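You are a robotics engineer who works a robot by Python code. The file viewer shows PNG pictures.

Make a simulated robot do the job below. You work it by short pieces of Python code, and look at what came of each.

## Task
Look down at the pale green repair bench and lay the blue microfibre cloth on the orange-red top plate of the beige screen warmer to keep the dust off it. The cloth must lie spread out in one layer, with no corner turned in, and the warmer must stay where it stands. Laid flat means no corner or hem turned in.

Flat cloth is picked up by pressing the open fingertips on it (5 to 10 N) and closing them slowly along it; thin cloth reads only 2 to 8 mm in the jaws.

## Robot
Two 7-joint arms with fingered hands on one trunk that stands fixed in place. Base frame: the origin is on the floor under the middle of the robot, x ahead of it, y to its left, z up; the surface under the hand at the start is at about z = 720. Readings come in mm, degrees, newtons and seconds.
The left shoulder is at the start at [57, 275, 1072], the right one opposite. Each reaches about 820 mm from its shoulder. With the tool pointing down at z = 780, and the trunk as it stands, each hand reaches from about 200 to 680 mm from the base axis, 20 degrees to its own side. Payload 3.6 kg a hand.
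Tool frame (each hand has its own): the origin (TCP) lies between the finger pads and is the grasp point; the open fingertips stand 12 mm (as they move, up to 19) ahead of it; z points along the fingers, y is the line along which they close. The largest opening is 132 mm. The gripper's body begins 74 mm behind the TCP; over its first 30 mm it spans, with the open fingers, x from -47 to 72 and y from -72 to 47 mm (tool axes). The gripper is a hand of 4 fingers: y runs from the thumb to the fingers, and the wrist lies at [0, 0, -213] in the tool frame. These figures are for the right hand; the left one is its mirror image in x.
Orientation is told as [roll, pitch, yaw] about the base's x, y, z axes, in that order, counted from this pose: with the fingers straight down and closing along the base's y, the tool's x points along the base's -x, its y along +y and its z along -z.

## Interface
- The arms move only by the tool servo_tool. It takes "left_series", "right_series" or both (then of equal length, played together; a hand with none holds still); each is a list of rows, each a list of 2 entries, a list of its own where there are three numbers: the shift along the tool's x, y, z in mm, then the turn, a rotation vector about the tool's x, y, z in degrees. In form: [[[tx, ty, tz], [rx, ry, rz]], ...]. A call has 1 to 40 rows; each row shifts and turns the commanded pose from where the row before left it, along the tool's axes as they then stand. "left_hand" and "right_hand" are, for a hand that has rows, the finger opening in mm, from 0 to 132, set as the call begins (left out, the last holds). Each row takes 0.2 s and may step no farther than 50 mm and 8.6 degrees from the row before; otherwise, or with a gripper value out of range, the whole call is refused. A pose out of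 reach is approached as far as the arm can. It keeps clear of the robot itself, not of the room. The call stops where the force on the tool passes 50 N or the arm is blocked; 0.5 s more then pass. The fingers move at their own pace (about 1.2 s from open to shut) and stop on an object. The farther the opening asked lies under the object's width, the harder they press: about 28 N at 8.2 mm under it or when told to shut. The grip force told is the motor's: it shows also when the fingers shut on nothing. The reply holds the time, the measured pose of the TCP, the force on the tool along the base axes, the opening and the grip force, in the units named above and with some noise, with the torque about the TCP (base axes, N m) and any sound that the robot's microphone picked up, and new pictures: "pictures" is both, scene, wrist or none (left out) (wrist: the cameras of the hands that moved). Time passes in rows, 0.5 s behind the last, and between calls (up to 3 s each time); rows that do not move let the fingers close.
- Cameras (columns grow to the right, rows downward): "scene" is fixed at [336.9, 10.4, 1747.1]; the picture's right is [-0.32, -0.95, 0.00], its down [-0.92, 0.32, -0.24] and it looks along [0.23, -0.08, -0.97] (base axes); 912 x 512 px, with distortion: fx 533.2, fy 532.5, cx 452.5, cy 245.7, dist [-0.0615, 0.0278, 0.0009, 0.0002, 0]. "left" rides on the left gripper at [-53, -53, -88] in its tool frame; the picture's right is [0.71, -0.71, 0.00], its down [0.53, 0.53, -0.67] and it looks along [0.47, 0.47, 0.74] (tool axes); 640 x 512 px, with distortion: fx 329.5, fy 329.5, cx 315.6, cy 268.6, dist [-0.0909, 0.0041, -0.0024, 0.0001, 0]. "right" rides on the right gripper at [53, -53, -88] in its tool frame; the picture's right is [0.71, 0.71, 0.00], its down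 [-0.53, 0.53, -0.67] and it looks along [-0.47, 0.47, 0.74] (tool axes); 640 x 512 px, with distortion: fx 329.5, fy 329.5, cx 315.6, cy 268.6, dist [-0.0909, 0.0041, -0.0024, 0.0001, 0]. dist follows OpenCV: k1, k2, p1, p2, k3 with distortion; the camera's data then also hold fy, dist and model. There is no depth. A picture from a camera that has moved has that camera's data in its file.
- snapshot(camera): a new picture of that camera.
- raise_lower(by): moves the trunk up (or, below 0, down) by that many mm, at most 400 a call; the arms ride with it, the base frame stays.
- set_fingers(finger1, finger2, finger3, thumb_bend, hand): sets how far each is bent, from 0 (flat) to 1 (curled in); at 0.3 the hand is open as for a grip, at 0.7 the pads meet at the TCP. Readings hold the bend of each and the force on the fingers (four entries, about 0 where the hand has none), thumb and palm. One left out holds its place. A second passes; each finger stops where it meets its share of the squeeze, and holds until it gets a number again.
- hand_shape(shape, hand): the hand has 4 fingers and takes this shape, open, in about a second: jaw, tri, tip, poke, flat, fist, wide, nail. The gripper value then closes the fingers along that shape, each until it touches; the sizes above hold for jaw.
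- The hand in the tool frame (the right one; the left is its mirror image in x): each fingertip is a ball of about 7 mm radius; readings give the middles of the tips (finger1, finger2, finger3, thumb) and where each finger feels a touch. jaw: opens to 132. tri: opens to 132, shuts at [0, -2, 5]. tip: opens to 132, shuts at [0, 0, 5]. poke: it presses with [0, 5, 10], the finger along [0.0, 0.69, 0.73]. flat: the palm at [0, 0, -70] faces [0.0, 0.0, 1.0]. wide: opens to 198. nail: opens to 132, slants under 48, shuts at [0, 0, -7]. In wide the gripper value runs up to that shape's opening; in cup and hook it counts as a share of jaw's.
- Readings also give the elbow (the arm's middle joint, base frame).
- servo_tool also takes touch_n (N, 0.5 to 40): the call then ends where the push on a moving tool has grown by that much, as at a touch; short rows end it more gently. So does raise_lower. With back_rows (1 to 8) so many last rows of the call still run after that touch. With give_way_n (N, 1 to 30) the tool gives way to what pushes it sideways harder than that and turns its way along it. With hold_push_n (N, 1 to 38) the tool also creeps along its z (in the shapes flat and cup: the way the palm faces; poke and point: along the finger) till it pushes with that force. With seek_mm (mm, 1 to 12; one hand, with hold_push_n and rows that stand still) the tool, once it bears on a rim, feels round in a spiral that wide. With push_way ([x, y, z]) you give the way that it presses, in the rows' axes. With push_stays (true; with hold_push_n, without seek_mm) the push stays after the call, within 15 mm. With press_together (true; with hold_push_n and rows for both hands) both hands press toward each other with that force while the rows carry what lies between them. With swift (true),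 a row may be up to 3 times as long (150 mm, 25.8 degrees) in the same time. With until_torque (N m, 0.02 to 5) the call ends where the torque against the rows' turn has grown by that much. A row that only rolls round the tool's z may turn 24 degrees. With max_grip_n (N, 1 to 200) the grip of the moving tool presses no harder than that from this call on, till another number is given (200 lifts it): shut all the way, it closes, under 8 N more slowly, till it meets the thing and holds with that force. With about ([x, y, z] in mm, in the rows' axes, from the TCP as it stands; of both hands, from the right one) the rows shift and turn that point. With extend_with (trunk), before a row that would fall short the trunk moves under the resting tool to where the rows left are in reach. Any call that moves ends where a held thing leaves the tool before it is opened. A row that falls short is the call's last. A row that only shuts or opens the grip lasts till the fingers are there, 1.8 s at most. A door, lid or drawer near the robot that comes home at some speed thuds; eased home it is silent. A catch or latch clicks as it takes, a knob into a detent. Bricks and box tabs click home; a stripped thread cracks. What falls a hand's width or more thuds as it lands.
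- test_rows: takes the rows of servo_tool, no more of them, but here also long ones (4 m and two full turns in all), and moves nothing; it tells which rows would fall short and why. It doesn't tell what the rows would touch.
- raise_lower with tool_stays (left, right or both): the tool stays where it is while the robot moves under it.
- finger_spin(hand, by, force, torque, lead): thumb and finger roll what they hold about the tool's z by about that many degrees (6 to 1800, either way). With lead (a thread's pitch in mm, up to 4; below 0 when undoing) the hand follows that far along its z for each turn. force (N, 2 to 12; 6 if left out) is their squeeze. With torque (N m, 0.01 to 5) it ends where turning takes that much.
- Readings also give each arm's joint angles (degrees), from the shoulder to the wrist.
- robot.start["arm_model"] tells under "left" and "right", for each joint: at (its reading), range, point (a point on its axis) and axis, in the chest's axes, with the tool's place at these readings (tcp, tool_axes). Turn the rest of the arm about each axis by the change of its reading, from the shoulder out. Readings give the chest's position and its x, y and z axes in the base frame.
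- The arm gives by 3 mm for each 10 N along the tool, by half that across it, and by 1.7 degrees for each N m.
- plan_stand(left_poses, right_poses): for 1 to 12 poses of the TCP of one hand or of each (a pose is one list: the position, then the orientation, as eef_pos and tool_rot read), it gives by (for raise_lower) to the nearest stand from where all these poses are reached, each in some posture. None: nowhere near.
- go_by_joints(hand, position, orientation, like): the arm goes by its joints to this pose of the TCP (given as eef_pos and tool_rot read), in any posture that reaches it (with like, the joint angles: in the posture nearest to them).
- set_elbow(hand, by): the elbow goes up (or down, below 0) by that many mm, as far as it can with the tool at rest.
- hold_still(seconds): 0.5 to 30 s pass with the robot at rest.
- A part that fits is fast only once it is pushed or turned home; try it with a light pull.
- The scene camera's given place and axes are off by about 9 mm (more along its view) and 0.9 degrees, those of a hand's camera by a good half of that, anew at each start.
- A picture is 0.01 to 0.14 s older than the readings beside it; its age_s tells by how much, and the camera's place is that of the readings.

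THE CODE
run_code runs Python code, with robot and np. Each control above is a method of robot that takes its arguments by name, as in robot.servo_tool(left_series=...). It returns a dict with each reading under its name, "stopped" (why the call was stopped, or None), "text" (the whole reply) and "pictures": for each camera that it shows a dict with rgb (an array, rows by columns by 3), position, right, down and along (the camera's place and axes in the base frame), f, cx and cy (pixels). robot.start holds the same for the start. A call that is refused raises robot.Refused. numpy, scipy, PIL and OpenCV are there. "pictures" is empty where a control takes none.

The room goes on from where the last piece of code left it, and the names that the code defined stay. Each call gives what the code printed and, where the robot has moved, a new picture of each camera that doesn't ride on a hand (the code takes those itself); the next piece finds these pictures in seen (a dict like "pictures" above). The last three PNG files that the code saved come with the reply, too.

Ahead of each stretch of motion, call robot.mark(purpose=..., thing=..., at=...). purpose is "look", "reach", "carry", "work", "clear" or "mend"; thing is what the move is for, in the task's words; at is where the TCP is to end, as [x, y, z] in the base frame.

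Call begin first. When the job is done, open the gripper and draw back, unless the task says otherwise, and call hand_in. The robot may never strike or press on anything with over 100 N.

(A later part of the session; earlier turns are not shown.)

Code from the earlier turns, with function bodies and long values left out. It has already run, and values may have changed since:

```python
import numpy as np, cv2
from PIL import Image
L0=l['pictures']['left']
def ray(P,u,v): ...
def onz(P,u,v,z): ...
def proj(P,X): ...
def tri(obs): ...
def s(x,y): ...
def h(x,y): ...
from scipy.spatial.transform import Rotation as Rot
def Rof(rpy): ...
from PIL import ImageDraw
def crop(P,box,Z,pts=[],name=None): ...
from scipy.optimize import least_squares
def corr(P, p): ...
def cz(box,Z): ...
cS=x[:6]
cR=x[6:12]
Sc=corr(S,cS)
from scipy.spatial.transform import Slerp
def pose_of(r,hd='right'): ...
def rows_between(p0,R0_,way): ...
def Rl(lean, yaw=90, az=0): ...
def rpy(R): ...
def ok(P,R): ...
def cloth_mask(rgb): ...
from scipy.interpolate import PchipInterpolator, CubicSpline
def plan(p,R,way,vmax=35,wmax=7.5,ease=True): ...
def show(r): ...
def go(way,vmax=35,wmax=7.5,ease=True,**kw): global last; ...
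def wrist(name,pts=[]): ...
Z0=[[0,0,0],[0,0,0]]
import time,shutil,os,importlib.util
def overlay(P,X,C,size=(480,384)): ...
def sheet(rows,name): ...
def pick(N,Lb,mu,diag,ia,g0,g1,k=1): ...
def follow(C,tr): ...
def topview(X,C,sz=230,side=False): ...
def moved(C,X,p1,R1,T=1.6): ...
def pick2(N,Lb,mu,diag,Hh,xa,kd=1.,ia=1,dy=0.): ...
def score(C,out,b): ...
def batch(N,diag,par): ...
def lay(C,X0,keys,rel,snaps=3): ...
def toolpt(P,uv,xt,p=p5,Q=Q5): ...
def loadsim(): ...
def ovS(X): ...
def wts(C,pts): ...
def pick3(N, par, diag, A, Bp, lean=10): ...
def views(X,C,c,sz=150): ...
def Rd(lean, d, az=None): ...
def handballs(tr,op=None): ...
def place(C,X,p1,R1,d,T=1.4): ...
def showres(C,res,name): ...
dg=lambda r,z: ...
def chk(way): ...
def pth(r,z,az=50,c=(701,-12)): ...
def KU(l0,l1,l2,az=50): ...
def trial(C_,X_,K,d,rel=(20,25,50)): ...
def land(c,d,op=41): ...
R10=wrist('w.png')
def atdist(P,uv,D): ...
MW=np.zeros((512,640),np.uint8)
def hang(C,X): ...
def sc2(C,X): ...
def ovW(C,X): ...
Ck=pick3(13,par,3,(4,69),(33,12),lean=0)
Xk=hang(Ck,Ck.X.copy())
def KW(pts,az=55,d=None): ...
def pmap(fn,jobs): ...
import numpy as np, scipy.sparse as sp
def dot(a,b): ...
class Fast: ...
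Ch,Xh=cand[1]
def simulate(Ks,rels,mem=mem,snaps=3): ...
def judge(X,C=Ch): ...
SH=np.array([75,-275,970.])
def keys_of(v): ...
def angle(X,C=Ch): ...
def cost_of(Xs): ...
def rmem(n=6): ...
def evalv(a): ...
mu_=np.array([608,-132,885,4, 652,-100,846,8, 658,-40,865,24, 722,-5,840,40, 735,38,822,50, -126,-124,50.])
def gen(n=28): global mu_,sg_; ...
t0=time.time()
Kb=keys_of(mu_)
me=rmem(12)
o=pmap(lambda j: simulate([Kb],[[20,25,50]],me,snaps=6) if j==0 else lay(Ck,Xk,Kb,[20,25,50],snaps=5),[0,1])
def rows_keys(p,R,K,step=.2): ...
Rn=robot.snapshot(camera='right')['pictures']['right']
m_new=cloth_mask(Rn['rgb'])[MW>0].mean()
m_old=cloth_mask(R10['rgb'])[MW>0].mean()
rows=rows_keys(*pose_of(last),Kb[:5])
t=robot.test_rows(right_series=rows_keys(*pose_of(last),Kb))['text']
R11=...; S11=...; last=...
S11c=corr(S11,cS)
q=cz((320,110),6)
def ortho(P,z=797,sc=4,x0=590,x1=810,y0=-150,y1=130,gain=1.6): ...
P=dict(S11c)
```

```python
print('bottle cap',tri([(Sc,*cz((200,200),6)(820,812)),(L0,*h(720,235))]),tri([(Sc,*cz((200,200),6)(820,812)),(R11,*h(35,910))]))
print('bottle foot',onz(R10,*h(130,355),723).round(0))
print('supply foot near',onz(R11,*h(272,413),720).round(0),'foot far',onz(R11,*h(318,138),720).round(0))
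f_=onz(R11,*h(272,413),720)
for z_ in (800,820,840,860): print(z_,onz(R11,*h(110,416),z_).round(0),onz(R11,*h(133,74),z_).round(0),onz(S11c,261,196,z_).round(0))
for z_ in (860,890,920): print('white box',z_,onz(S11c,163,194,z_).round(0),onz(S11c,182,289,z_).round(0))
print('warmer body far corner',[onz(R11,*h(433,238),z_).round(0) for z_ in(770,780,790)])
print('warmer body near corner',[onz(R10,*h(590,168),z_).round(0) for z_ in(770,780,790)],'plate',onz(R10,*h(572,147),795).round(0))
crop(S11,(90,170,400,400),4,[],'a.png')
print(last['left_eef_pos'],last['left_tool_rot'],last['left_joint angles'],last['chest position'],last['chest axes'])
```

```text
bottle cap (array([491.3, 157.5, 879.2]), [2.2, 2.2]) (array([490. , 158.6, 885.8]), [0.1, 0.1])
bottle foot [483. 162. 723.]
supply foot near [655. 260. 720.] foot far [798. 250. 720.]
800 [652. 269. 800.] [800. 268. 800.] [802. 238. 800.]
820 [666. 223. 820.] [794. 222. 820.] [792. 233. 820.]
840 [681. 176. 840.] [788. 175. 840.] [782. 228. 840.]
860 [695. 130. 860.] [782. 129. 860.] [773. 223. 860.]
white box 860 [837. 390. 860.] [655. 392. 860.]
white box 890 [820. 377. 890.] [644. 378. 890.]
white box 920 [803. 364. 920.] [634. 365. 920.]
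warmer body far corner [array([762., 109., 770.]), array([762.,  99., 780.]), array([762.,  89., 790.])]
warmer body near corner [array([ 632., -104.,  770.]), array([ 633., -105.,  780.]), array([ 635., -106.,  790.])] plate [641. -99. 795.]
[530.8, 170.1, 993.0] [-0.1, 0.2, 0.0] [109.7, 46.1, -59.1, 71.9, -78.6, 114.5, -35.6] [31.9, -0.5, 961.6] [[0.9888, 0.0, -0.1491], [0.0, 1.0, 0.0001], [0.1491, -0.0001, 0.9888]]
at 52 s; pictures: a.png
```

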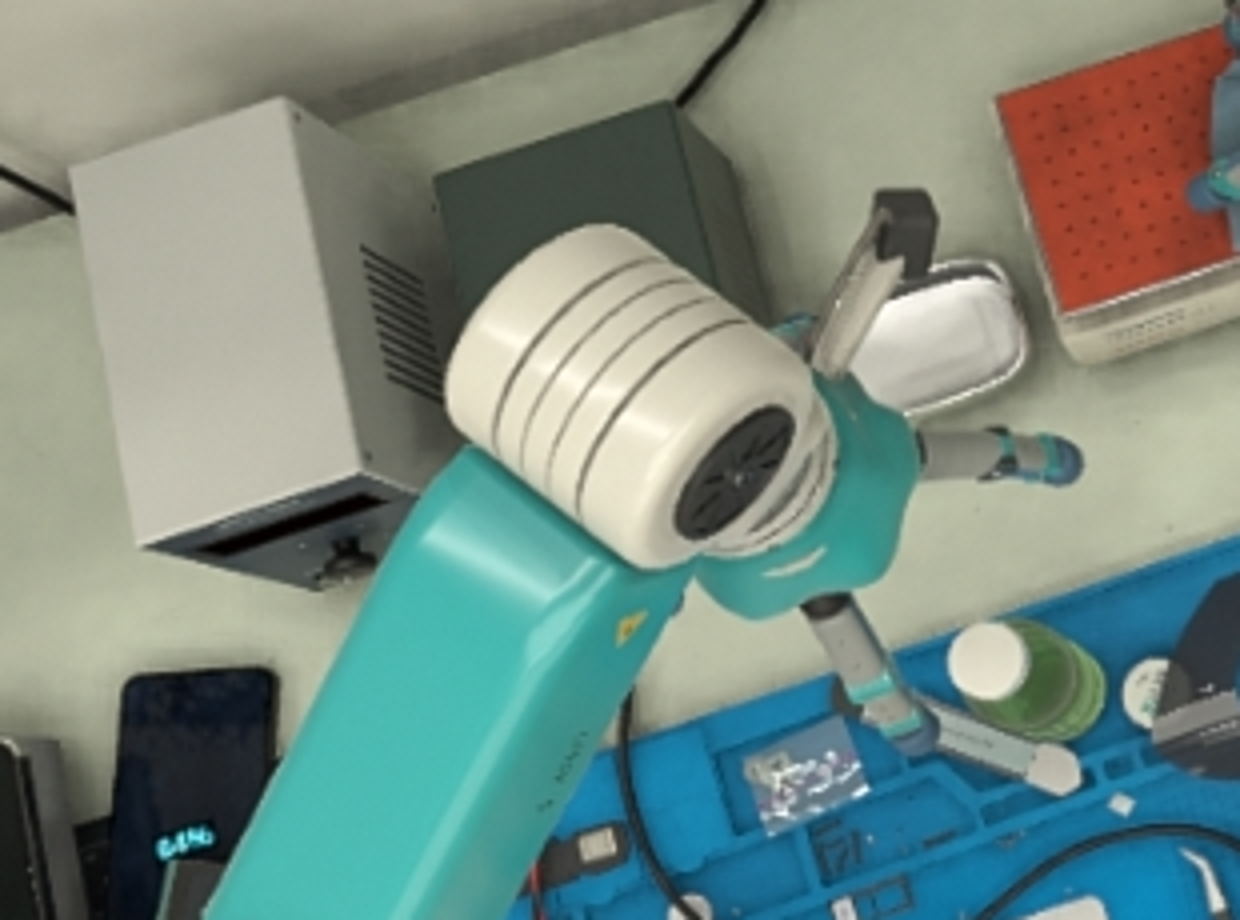

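```python
def Rdir(az,el,ydir):
    # tool z toward azimuth az, elevation el; tool y as near as possible to ydir
    z=np.array([np.cos(np.radians(az))*np.cos(np.radians(el)),np.sin(np.radians(az))*np.cos(np.radians(el)),np.sin(np.radians(el))])
    y=np.array(ydir,float); y=y-z*(y@z); y/=np.linalg.norm(y); return np.stack([np.cross(y,z),y,z],1)
def spheres(p,R,hd,op):
    m=-1 if hd=='left' else 1; o=op/2; sd=(97,-10) if op>5 else (76,4); L=[]
    for sg in(1,-1):
        L+=[(0,sg*(7+o),5,8),(0,sg*(16+o*.8),-14,9),(0,sg*(31+o*.6),-36,11),(0,sg*(36+o*.3),-56,12)]
        L+=[(sg*(40+(sd[0]-40)*a+6*np.sin(a*np.pi)),0,-74+(sd[1]+74)*a,9) for a in(.25,.5,.75,1)]
    L+=[(0,0,-105,48),(0,0,-150,40),(0,0,-213,60),(m*56,-56,-92,17),(m*40,-40,-125,12)]
    L=np.array(L,float); return p+L[:,:3]@R.T,L[:,3]
def boxd(P,lo,hi): return np.linalg.norm(P-np.clip(P,lo,hi),axis=1)
def clear(P,r):
    rad=np.hypot(P[:,0]-490,P[:,1]-158)
    b=np.minimum(np.hypot(np.maximum(rad-17,0),np.maximum(P[:,2]-892,0)),np.hypot(np.maximum(rad-29,0),np.maximum(P[:,2]-850,0)))
    return dict(bottle=(b-r).min(),warmer=(boxd(P,[636,-109,0],[763,100,795])-r).min(),supply=(boxd(P,[635,235,0],[805,370,815])-r).min(),white=(boxd(P,[620,360,0],[830,520,905])-r).min(),iron=(boxd(P,[350,-162,0],[555,-140,766])-r).min())
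def poses_of(p,R,rows):
    out=[]
    for t,w in rows: p=p+R@np.array(t); R=R@Rot.from_rotvec(np.radians(w)).as_matrix(); out.append((p,R))
    return out
def plan_n(p,R,way,n,ease=True):
    Ps=np.array([p]+[np.array(w[0],float) for w in way]); Rs=Rot.from_matrix(np.array([R]+[w[1] for w in way]))
    d=np.maximum(np.linalg.norm(np.diff(Ps,axis=0),axis=1)/30,np.degrees((Rs[:-1].inv()*Rs[1:]).magnitude())/7)+1e-6
    T=np.r_[0,np.cumsum(d)]; f=PchipInterpolator(T,Ps); sl=Slerp(T,Rs); w=np.ones(n)
    if ease and n>=5: w[[0,-1]]=.35;w[[1,-2]]=.75
    t=np.minimum(np.cumsum(w)/w.sum()*T[-1],T[-1]); return rows_between(p,R,[(f(ti),sl(ti).as_matrix()) for ti in t])
def both(lw,rw,n,lop,rop,start=None):
    st_=start or {k:pose_of(last,k) for k in('left','right')}
    rl=plan_n(*st_['left'],lw,n) if lw else [Z0]*n; rr_=plan_n(*st_['right'],rw,n) if rw else [Z0]*n
    worst={}
    for (pl,Ql),(pr,Qr) in zip(poses_of(*st_['left'],rl),poses_of(*st_['right'],rr_)):
        A,ra=spheres(pl,Ql,'left',lop); B,rb=spheres(pr,Qr,'right',rop)
        c={'L '+k:v for k,v in clear(A,ra).items()}; c.update({'R '+k:v for k,v in clear(B,rb).items()})
        c['hands']=(np.linalg.norm(A[:,None]-B[None],axis=2)-ra[:,None]-rb[None]).min()
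        for k,v in c.items(): worst[k]=min(worst.get(k,999),round(float(v)))
    print({k:v for k,v in worst.items() if v<70},'max step',[round(max(np.linalg.norm(r[i]) for r in rl+rr_),1) for i in(0,1)])
    return rl,rr_
def Rsheet(hd,beta,phi):
    u=np.array([np.sin(np.radians(phi)),0,-np.cos(np.radians(phi))]); n=np.array([np.cos(np.radians(phi)),0,np.sin(np.radians(phi))])
    z=np.cos(np.radians(beta))*u+np.sin(np.radians(beta))*np.array([0,-1. if hd=='left' else 1.,0]); y=-n
    return np.stack([np.cross(y,z),y,z],1)
lw=[([545,150,1000],Rdir(-75,-50,[-.7,.4,0])),([545,105,960],Rdir(-68,-8,[-1,-.4,0]))]
rw=[([690,-40,915],Rd(30,-120,50)),([585,-50,1003],Rd(10,-102,45))]
rl,rr_=both(lw,rw,20,50,0)
# later poses, for clearance only
for x_,z_,ph in((770,930,50),(700,875,58),(640,840,65)):
    st_={'left':(np.array([x_,57.,z_]),Rsheet('left',65,ph)),'right':(np.array([x_,-67.,z_]),Rsheet('right',65,ph))}
    both(None,None,1,0,0,st_); print('wrist reach',np.linalg.norm(st_['right'][0]-213*st_['right'][1][:,2]-SH).round())
```

```text
{'L bottle': 10, 'R warmer': 40} max step [np.float64(12.5), np.float64(7.5)]
{'hands': 35} max step [np.float64(0.0), np.float64(0.0)]
wrist reach 626.0
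{'L warmer': 34, 'L supply': 48, 'L white': 51, 'R warmer': 34, 'hands': 35} max step [np.float64(0.0), np.float64(0.0)]
wrist reach 551.0
{'L bottle': 30, 'L warmer': 6, 'L supply': 39, 'L white': 66, 'R warmer': 6, 'R iron': 55, 'hands': 35} max step [np.float64(0.0), np.float64(0.0)]
wrist reach 492.0
at 52 s; pictures: none, as the robot has not moved
```

```python
lw=[([570,135,1000],Rdir(-85,-52,[-.7,.4,0])),([578,70,965],Rdir(-85,-15,[-1,-.1,0]))]
rw=[([690,-45,920],Rd(30,-124,55)),([600,-80,1005],Rd(10,-120,55))]
rl,rr_=both(lw,rw,18,50,0)
t=robot.test_rows(left_series=rl,right_series=rr_)['text']; print(t)
if t.startswith('every'):
    robot.mark(purpose='mend',thing='blue microfibre cloth',at=[600,-80,1005])
    last=robot.hand_shape(shape='tip',hand='left')
    rl,rr_=both(lw,rw,18,50,0)
    last=robot.servo_tool(left_series=rl,right_series=rr_,left_hand=50); show(last)
    print({k:v for k,v in last.items() if k.startswith('left')})
    def look():
        global PL,PR,PS
        PL=robot.snapshot(camera='left')['pictures']['left']; PR=corr(robot.snapshot(camera='right')['pictures']['right'],cR); PS=corr(robot.snapshot(camera='scene')['pictures']['scene'],cS)
        crop(PL,(0,0,640,512),2,[],'l.png'); crop(PR,(0,0,640,512),2,[],'r.png'); crop(PS,(320,120,540,320),5,[],'s.png')
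    look()
```

```text
{'L bottle': 62, 'R warmer': 40} max step [np.float64(14.8), np.float64(7.5)]
every row is in reach
left fingertips at the last pose, as now bent (base frame): [[575.0, 85.0, 895.0], [504.0, 59.0, 966.0], [579.0, 47.0, 1036.0], [650.0, 72.0, 966.0]]
right fingertips at the last pose, as now bent (base frame): [[668.0, -118.0, 1003.0], [599.0, -84.0, 999.0], [537.0, -41.0, 1001.0], [604.0, -75.0, 1000.0]]
{'L bottle': 62, 'R warmer': 40} max step [np.float64(14.8), np.float64(7.5)]
stopped None
time_s 57.4
right_eef_pos [601.5, -80.9, 1004.9]
right_tool_rot [-10.2, 0.6, 149.8]
right_wrist_force [-0.5, 0.8, 0.0]
right_grip_width 0.3
right_grip_force 20.0
right_fingertips [[77.3, -0.4, 3.6], [0.1, 7.6, 7.0], [-75.2, 0.0, 4.8], [-0.2, -3.6, 4.7]]
right_finger forces [0.1, 0.1, 0.1, 0.0, 0.0, 0.0]
right_joint angles [121.4, 30.4, -75.2, 42.0, 108.5, -99.7, 161.6]
chest position [32.1, -0.7, 957.5]
{'left_eef_pos': [575.7, 70.7, 966.8], 'left_tool_rot': [0.2, 74.9, 95.2], 'left_wrist_force': [0.6, 0.6, -0.8], 'left_wrist_torque': [0.03, -0.01, -0.02], 'left_grip_width': 49.8, 'left_grip_force': 0.1, 'left_shape': 'tip', 'left_bend': [0.06, 0.55, 0.06, 0.55], 'left_finger forces': [0.0, 0.0, 0.1, 0.0, 0.0, 0.0], 'left_fingertips': [[-96.1, -0.6, -9.5], [0.0, 30.8, 5.0], [95.6, 0.4, -10.0], [-0.8, -32.6, 5.5]], 'left_joint angles': [82.9, 56.2, -54.7, 83.9, -35.5, 48.4, 31.5], 'left_elbow': [331.0, 453.0, 967.8], "left joints allow a turn about the tool's z of": [220.0, -200.0]}
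at 58 s; pictures: scene, l.png, r.png, s.png
```

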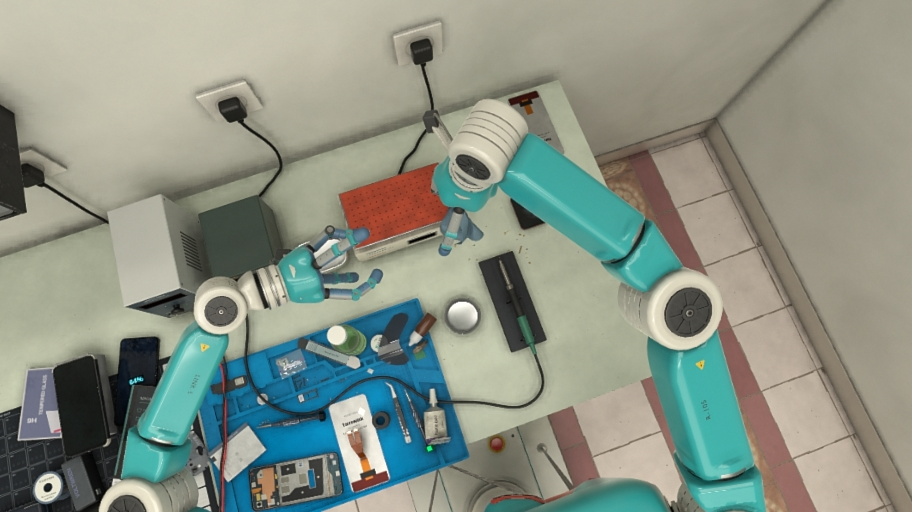

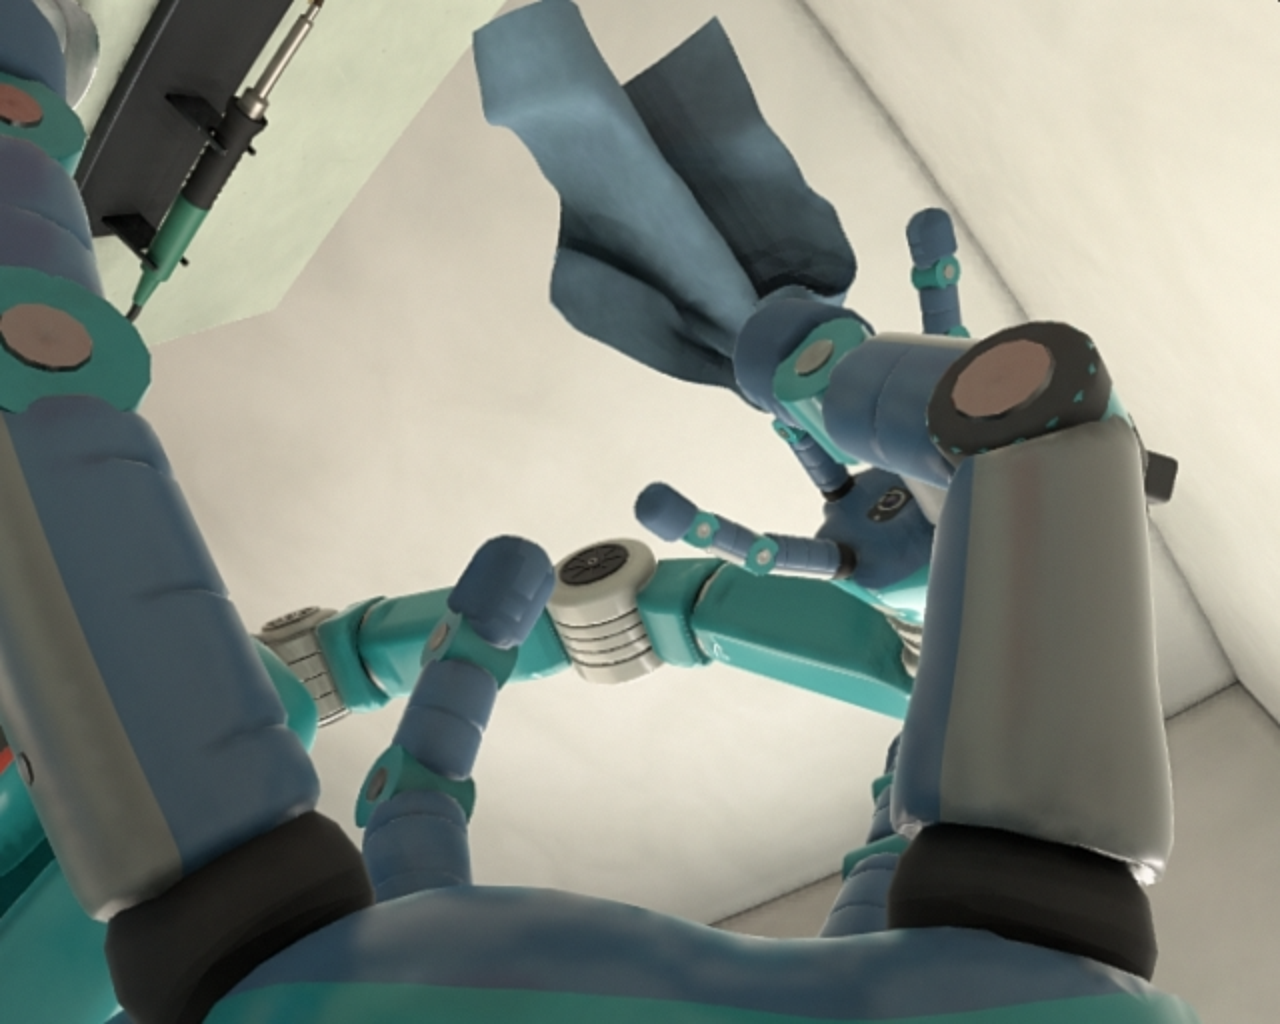

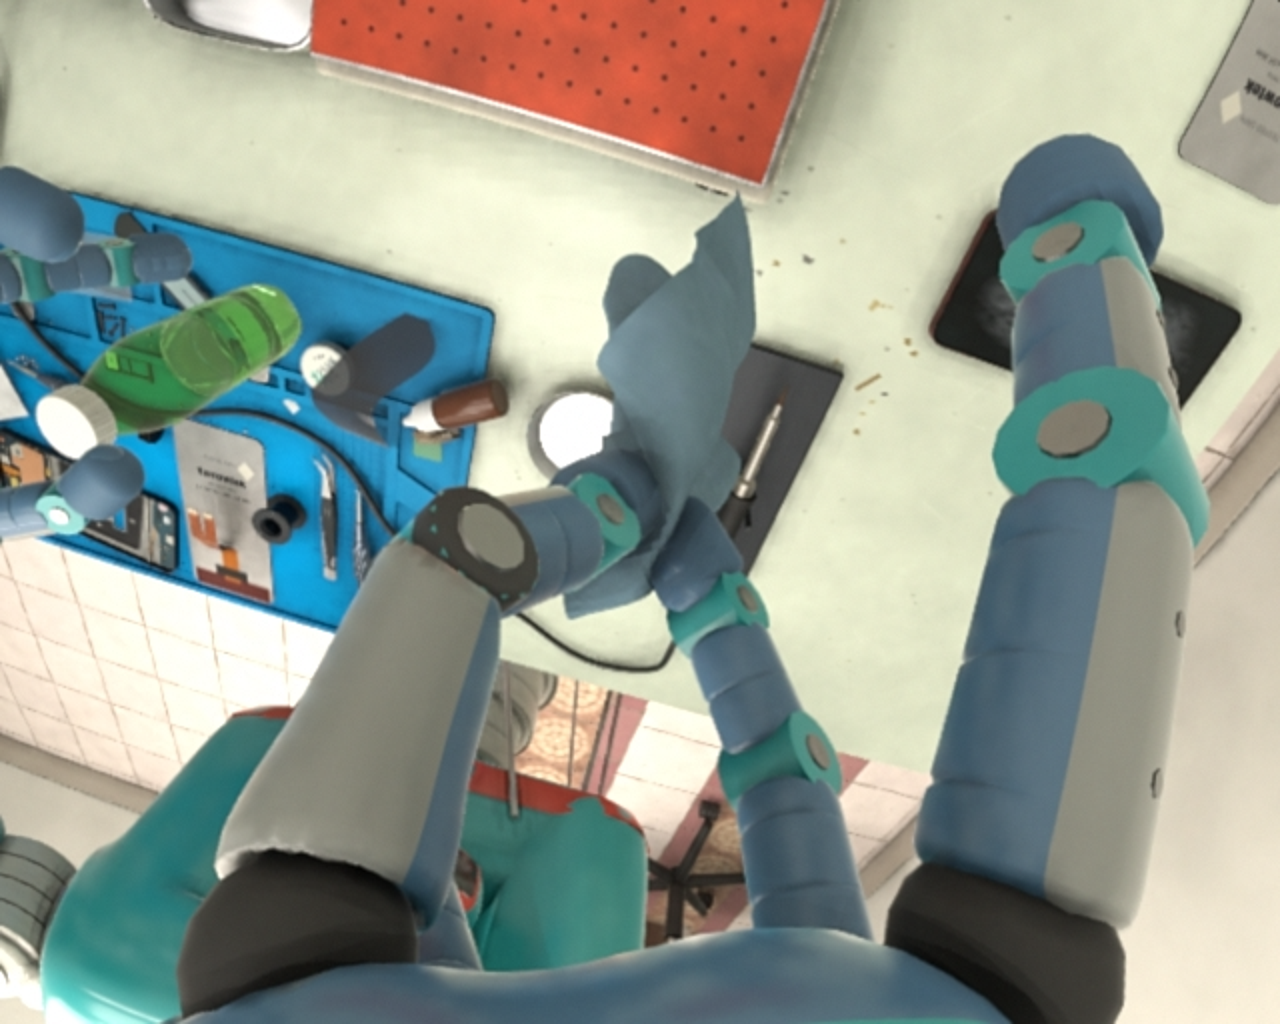

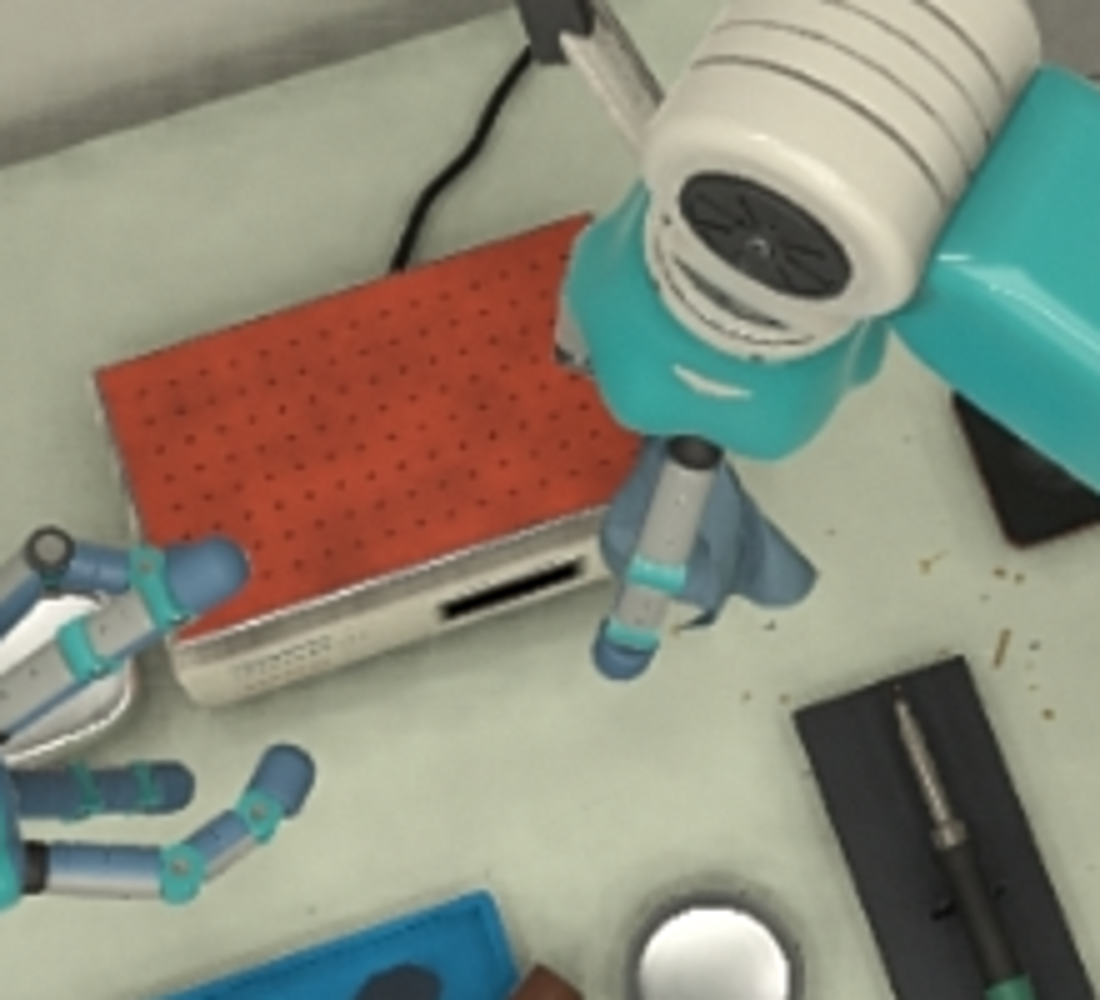

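```python
pr_,Qr=pose_of(last,'right'); pl_,Ql=pose_of(last,'left')
tR=pr_+np.array(last['right_fingertips'])@Qr.T; tL=pl_+np.array(last['left_fingertips'])@Ql.T
print('right tips in L',(proj(PL,tR)*2).round(0)); print('left tips in L',(proj(PL,tL)*2).round(0)); print('left tips in R',(proj(PR,tL)*2).round(0))
print('iron tip in L',(proj(PL,[[552,-153,757],[491,-152,755]])*2).round(0),'bench corner',(proj(PL,[[249,-418,720]])*2).round(0))
kn=[(tR[2],h(661,508),1.5),(tR[0],h(930,230),1.5),(tL[1],h(510,572),3),(tL[3],h(785,340),5),([491,-152,755],h(252,103),3),([249,-418,720],h(277,308),3)]
def rs(x):
    P=corr(PL,x); return np.r_[x[:3]/.4,x[3:]/3.5,np.concatenate([(proj(P,X)[0]-uv)/sg for X,uv,sg in kn])]
so=least_squares(rs,np.zeros(6)); cL=so.x; print(cL.round(2),so.fun[6:].round(1))
PLc=corr(PL,cL); q=cz((320,120),5)
print('FL',tri([(PLc,*h(716,16)),(PR,*h(738,192))]))
print('NR?',tri([(PLc,*h(551,298)),(PR,*h(567,617))]),tri([(PLc,*h(551,298)),(PS,*q(675,628))]),tri([(PR,*h(567,617)),(PS,*q(675,628))]))
print('bottom',tri([(PLc,*h(475,35)),(PS,*q(815,575))]),tri([(PLc,*h(475,35)),(PR,*h(738,462))]))
P=dict(PL); P['rgb']=np.clip((PL['rgb'].astype(float)-10)*1.9,0,255).astype(np.uint8); crop(P,(220,0,450,230),5,[],'a.png')
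P=dict(PR); P['rgb']=np.clip((PR['rgb'].astype(float)-25)*1.9,0,255).astype(np.uint8); crop(P,(240,80,420,320),5,[],'b.png')
P=dict(PS); P['rgb']=np.clip((PS['rgb'].astype(float)-25)*1.7,0,255).astype(np.uint8); crop(P,(425,195,495,265),14,[],'c.png')
```

```text
right tips in L [[919. 239.]
 [778. 361.]
 [655. 507.]
 [797. 366.]]
left tips in L [[ 22. 102.]
 [525. 585.]
 [913. 763.]
 [774. 383.]]
left tips in R [[ 166.  247.]
 [  96.  457.]
 [-287.  597.]
 [  36.  214.]]
iron tip in L [[332.   1.]
 [256. 108.]] bench corner [[275. 317.]]
[ 0.32 -0.31 -0.18  0.74  2.7   6.81] [-1.2 -1.8 -0.2 -0.1  1.5  0.8 -0.1  1.9  0.4 -0.6 -0.1  1.2]
FL (array([647.3, -84.6, 897.6]), [3.2, 3.2])
NR? (array([535.8, -75.8, 935.2]), [18.2, 18.2]) (array([555.1, -63.7, 924.8]), [2.2, 2.2]) (array([545.1, -66.9, 970.6]), [6.5, 6.5])
bottom (array([ 585.3, -126.6,  827.4]), [0.8, 0.8]) (array([ 565.4, -120.6,  841.7]), [24.2, 24.2])
at 58 s; pictures: a.png, b.png, c.png
```

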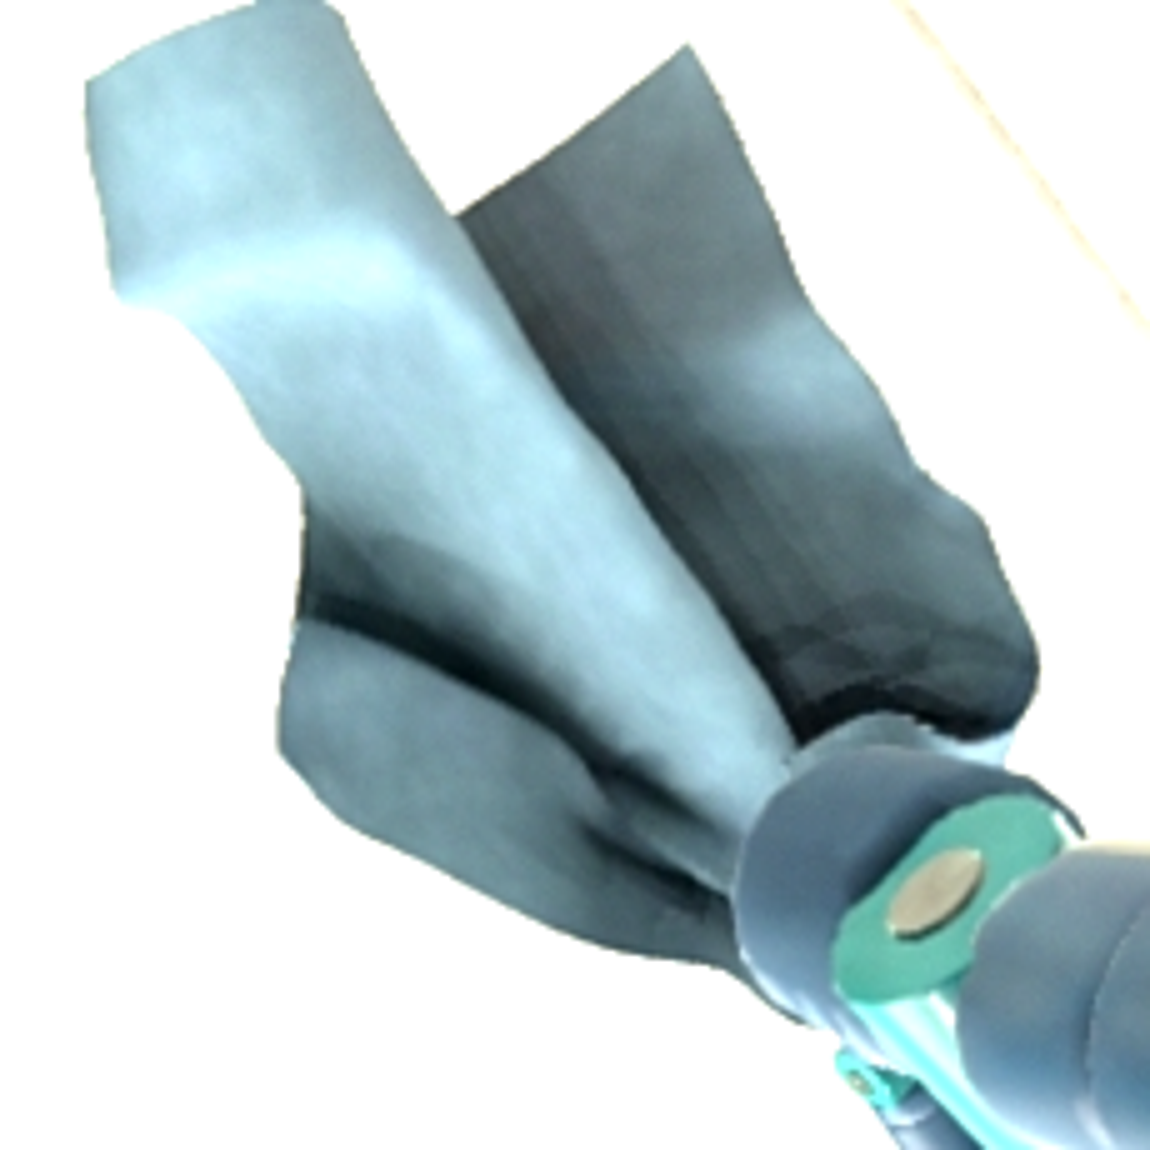

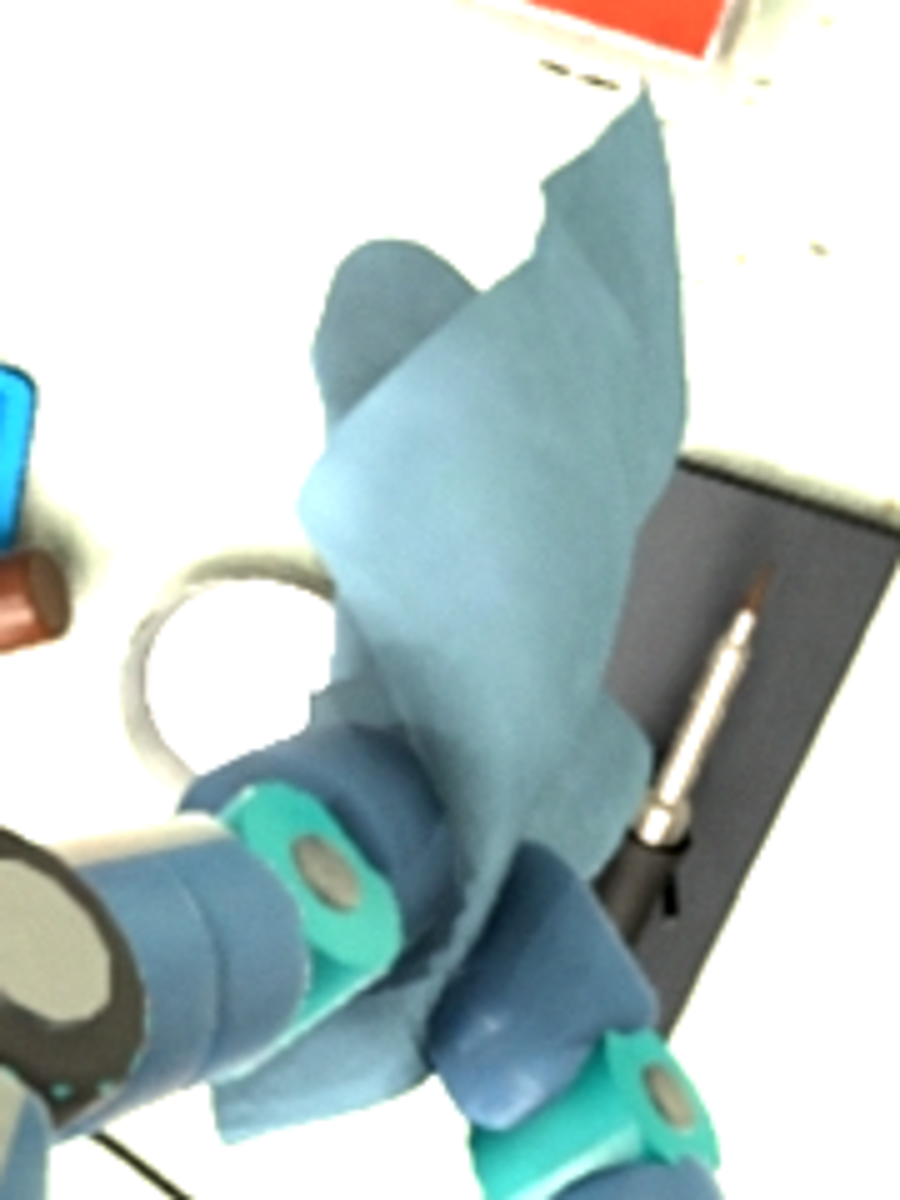

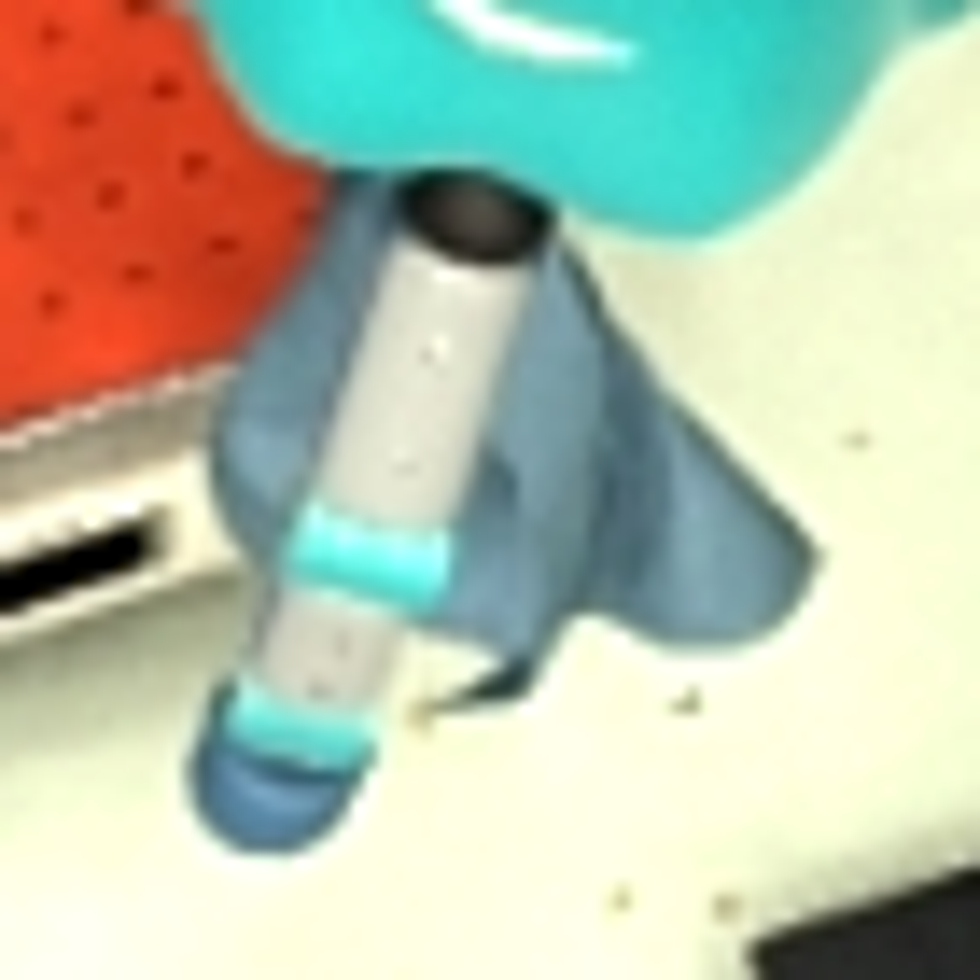

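```python
lw=[([612,12,925],Rdir(-85,5,[-1,-.1,0]))]
rw=[([603,-105,1020],Rd(13,-58,48))]
rl,rr_=both(lw,rw,12,50,0)
t=robot.test_rows(left_series=rl,right_series=rr_)['text']; print(t)
def look():
    global PL,PR,PS
    PL=corr(robot.snapshot(camera='left')['pictures']['left'],cL); PR=corr(robot.snapshot(camera='right')['pictures']['right'],cR); PS=corr(robot.snapshot(camera='scene')['pictures']['scene'],cS)
    for P,n in((PL,'l.png'),(PR,'r.png')):
        Q=dict(P); Q['rgb']=(255*(P['rgb']/255.)**.8).astype(np.uint8); crop(Q,(0,0,640,512),2,[],n)
    crop(PS,(320,120,540,320),5,[],'s.png')
def show2(r):
    print(r['stopped'],r['time_s'])
    for hd in('left','right'): print(hd,*[r[hd+'_'+k] for k in('eef_pos','tool_rot','wrist_force','grip_width','grip_force','fingertips','joint angles')])
if t.startswith('every'):
    robot.mark(purpose='reach',thing='corner of the blue microfibre cloth',at=[620,-75,928])
    last=robot.servo_tool(left_series=rl,right_series=rr_); show2(last); look()
```

```text
{'L bottle': 46, 'L warmer': 31, 'L supply': 41, 'L white': 69} max step [np.float64(7.9), np.float64(6.1)]
every row is in reach
left fingertips at the last pose, as now bent (base frame): [[612.0, 13.0, 829.0], [582.0, 4.0, 926.0], [611.0, 30.0, 1021.0], [645.0, 10.0, 926.0]]
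right fingertips at the last pose, as now bent (base frame): [[667.0, -63.0, 1034.0], [608.0, -109.0, 1014.0], [541.0, -141.0, 1001.0], [601.0, -100.0, 1016.0]]
None 62.1
left [613.9, 12.1, 924.9] [178.6, 85.0, -86.5] [-0.5, -0.4, -0.1] 49.8 0.0 [[-96.1, -0.6, -9.5], [0.0, 30.8, 5.0], [95.6, 0.4, -10.0], [-0.8, -32.6, 5.5]] [70.4, 35.5, -43.4, 68.7, -28.8, 46.9, 9.1]
right [602.8, -103.9, 1020.4] [-3.5, 12.2, -148.2] [-0.2, -0.7, -0.1] 0.3 20.6 [[77.3, -0.4, 3.6], [0.1, 7.6, 7.0], [-75.2, 0.0, 4.8], [-0.2, -3.6, 4.7]] [119.0, 35.7, -69.5, 49.0, 103.8, -99.6, 101.2]
at 62 s; pictures: scene, l.png, r.png, s.png
```

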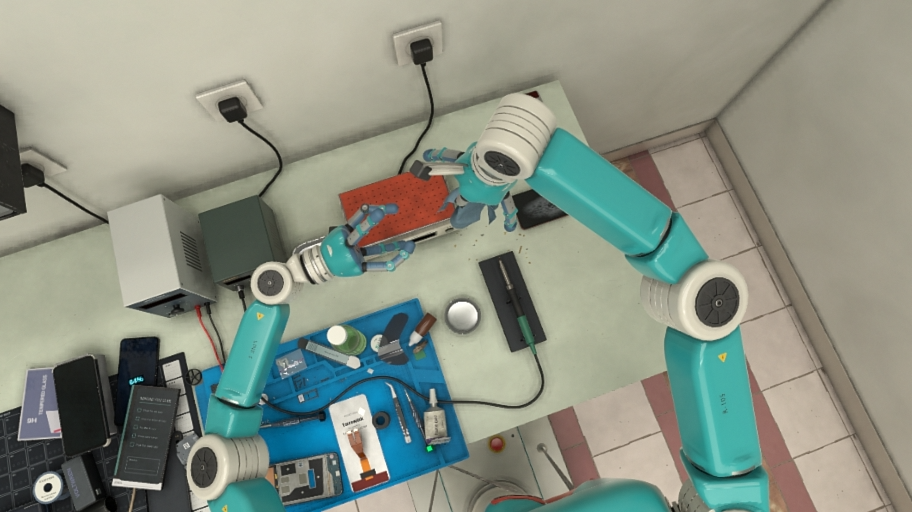

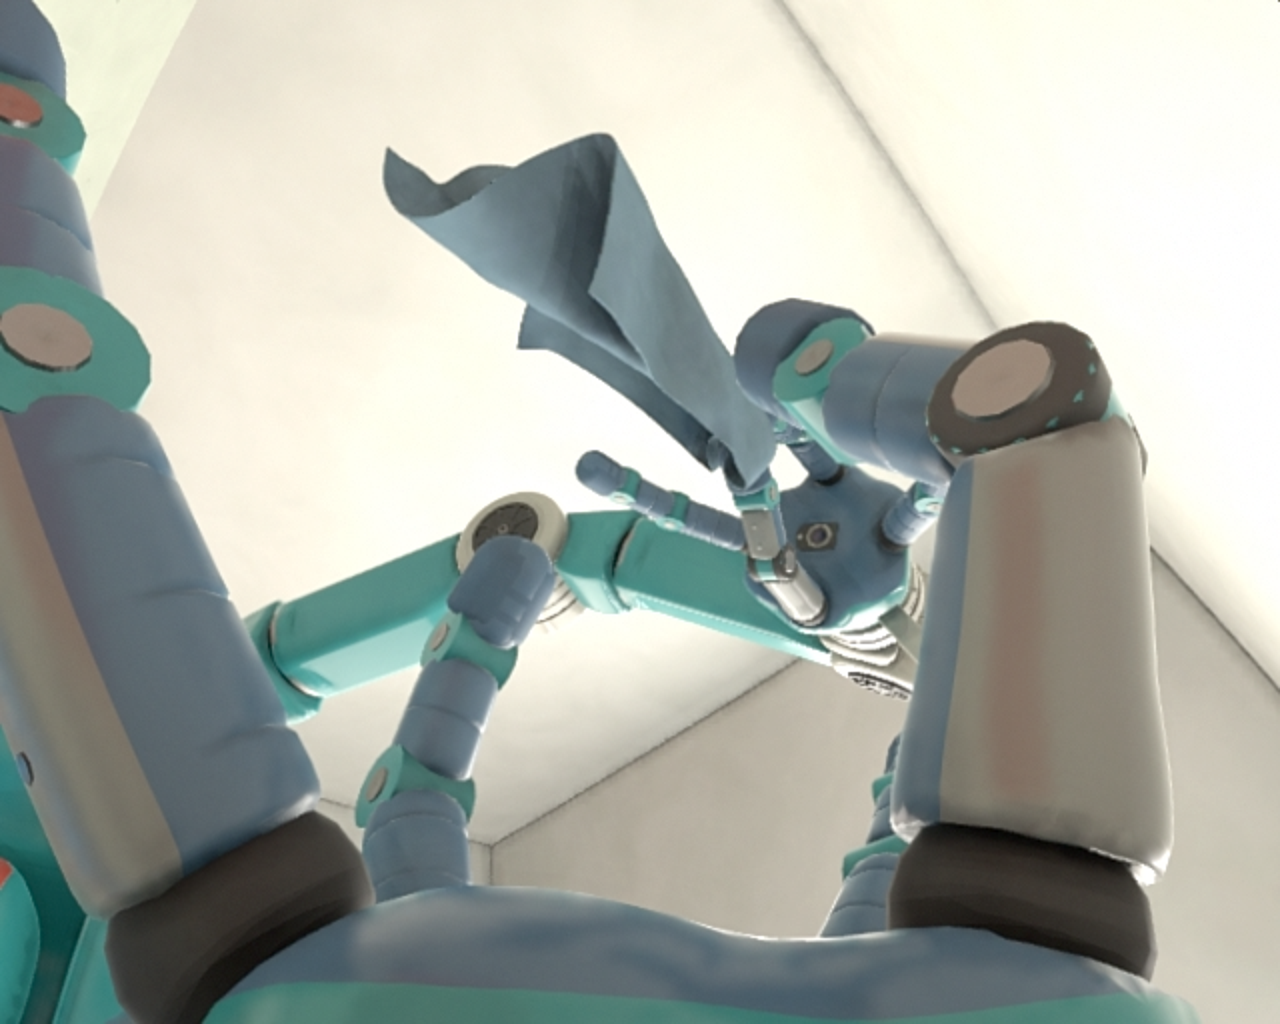

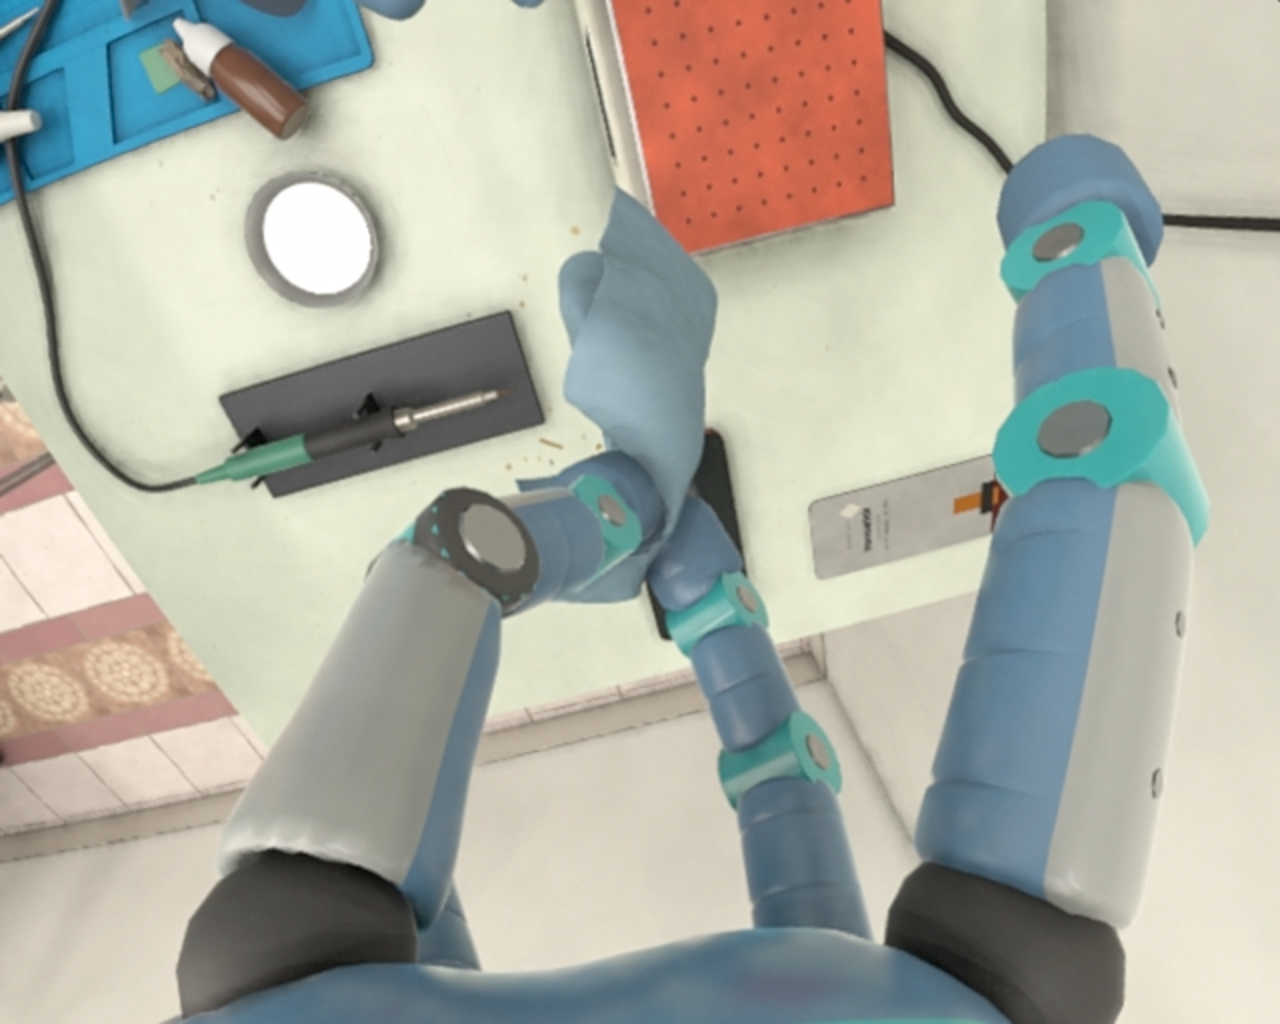

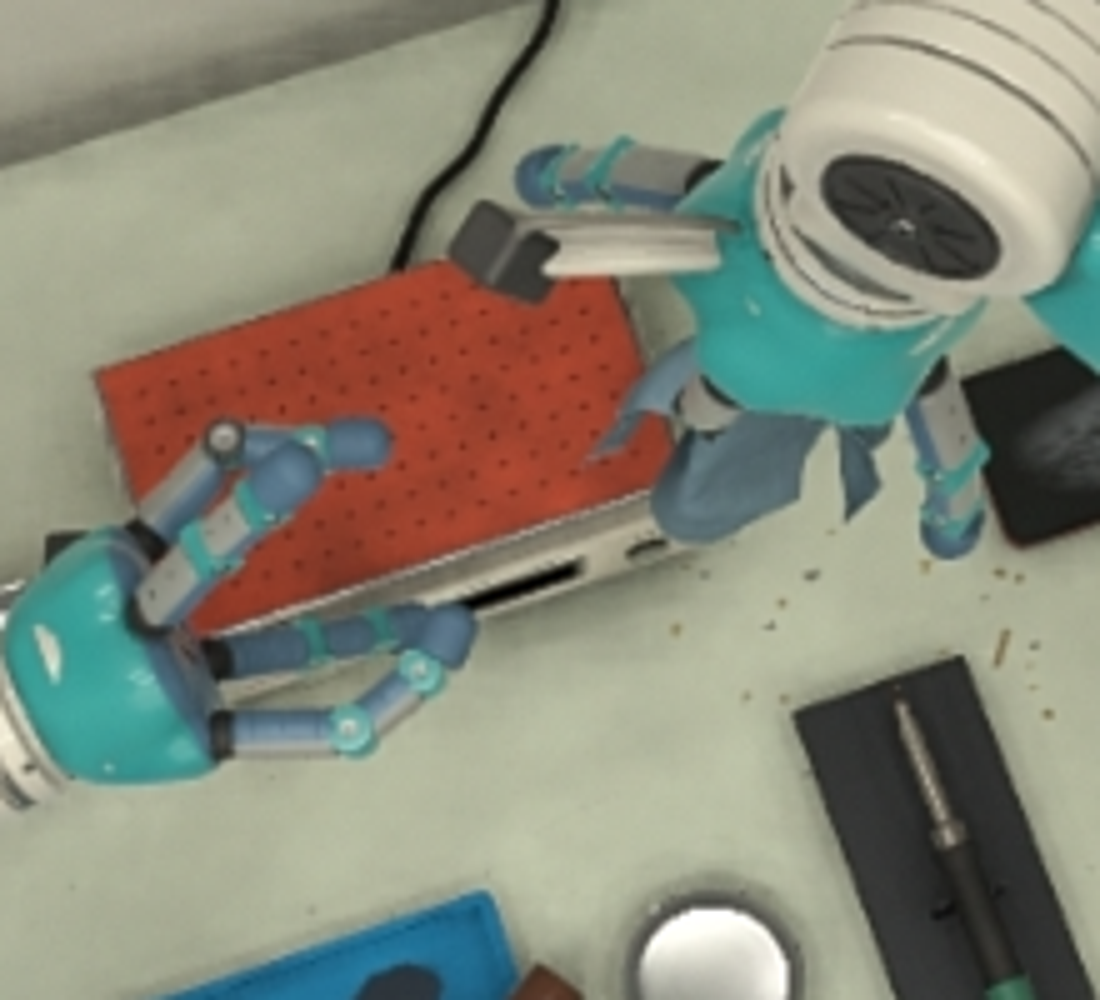

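```python
print('FL',tri([(PL,*h(589,293)),(PR,*h(616,186)),(PS,*q(590,462))]),tri([(PL,*h(589,293)),(PR,*h(616,186))]),tri([(PL,*h(589,293)),(PS,*q(590,462))]))
def match(Pa,pa,Pb,poly):
    poly=np.array(poly,float); t=np.linspace(0,len(poly)-1,60); pts=np.stack([np.interp(t,np.arange(len(poly)),poly[:,k]) for k in(0,1)],1); best=None
    for p in pts:
        o1,d1=ray(Pa,*h(*pa));o2,d2=ray(Pb,*h(*p)); n=np.cross(d1,d2); e=abs((o1-o2)@n)/np.linalg.norm(n)
        if best is None or e<best[0]: best=(e,p)
    return tri([(Pa,*h(*pa)),(Pb,*h(*best[1]))])
for p in ((600,262),(607,225),(610,185),(614,150)): print('lower',match(PL,p,PR,[(616,186),(655,218),(695,260),(715,290),(716,320)]))
for p in ((612,318),(636,355),(670,395),(715,437)): print('upper',match(PL,p,PR,[(616,186),(608,222),(600,245),(605,270),(590,310),(570,365),(565,395)]))
print('NR',tri([(PL,*h(518,348)),(PR,*h(518,481)),(PS,*q(845,520))]))
print('FR',tri([(PL,*h(388,148)),(PS,*q(800,497))]))
pl_,Ql=pose_of(last,'left'); tL=pl_+np.array(last['left_fingertips'])@Ql.T
print((proj(PS,tL)+.5-np.array([320,120]))*5)
P=dict(PL); P['rgb']=np.clip((PL['rgb'].astype(float)-10)*1.9,0,255).astype(np.uint8); crop(P,(180,50,410,260),5,[],'a.png')
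```

```text
FL (array([618.8, -58.8, 918.1]), [0.5, 2.4, 2.4]) (array([617.7, -60.2, 918. ]), [1.0, 1.0]) (array([620.2, -57.4, 917.4]), [0.8, 0.8])
lower (array([624.2, -69.2, 917.6]), [0.1, 0.1])
lower (array([630.4, -78.5, 915.2]), [0.1, 0.1])
lower (array([636.6, -88.5, 911.4]), [0.1, 0.1])
lower (array([641.5, -96.8, 907.8]), [1.3, 1.3])
upper (array([617. , -59.7, 926.3]), [0.9, 0.9])
upper (array([614.9, -59.6, 937.7]), [0.0, 0.0])
upper (array([612.3, -61.3, 953.7]), [0.0, 0.0])
upper (array([612.9, -56.9, 970.7]), [0.1, 0.1])
NR (array([ 569.4, -127.7,  934.7]), [1.5, 2.6, 2.2])
FR (array([ 599.5, -124.7,  865.1]), [3.1, 3.1])
[[415.76969003 623.977113  ]
 [441.99575307 621.81161893]
 [296.1882374  471.99385017]
 [367.54089338 449.11668556]]
at 62 s; pictures: a.png
```

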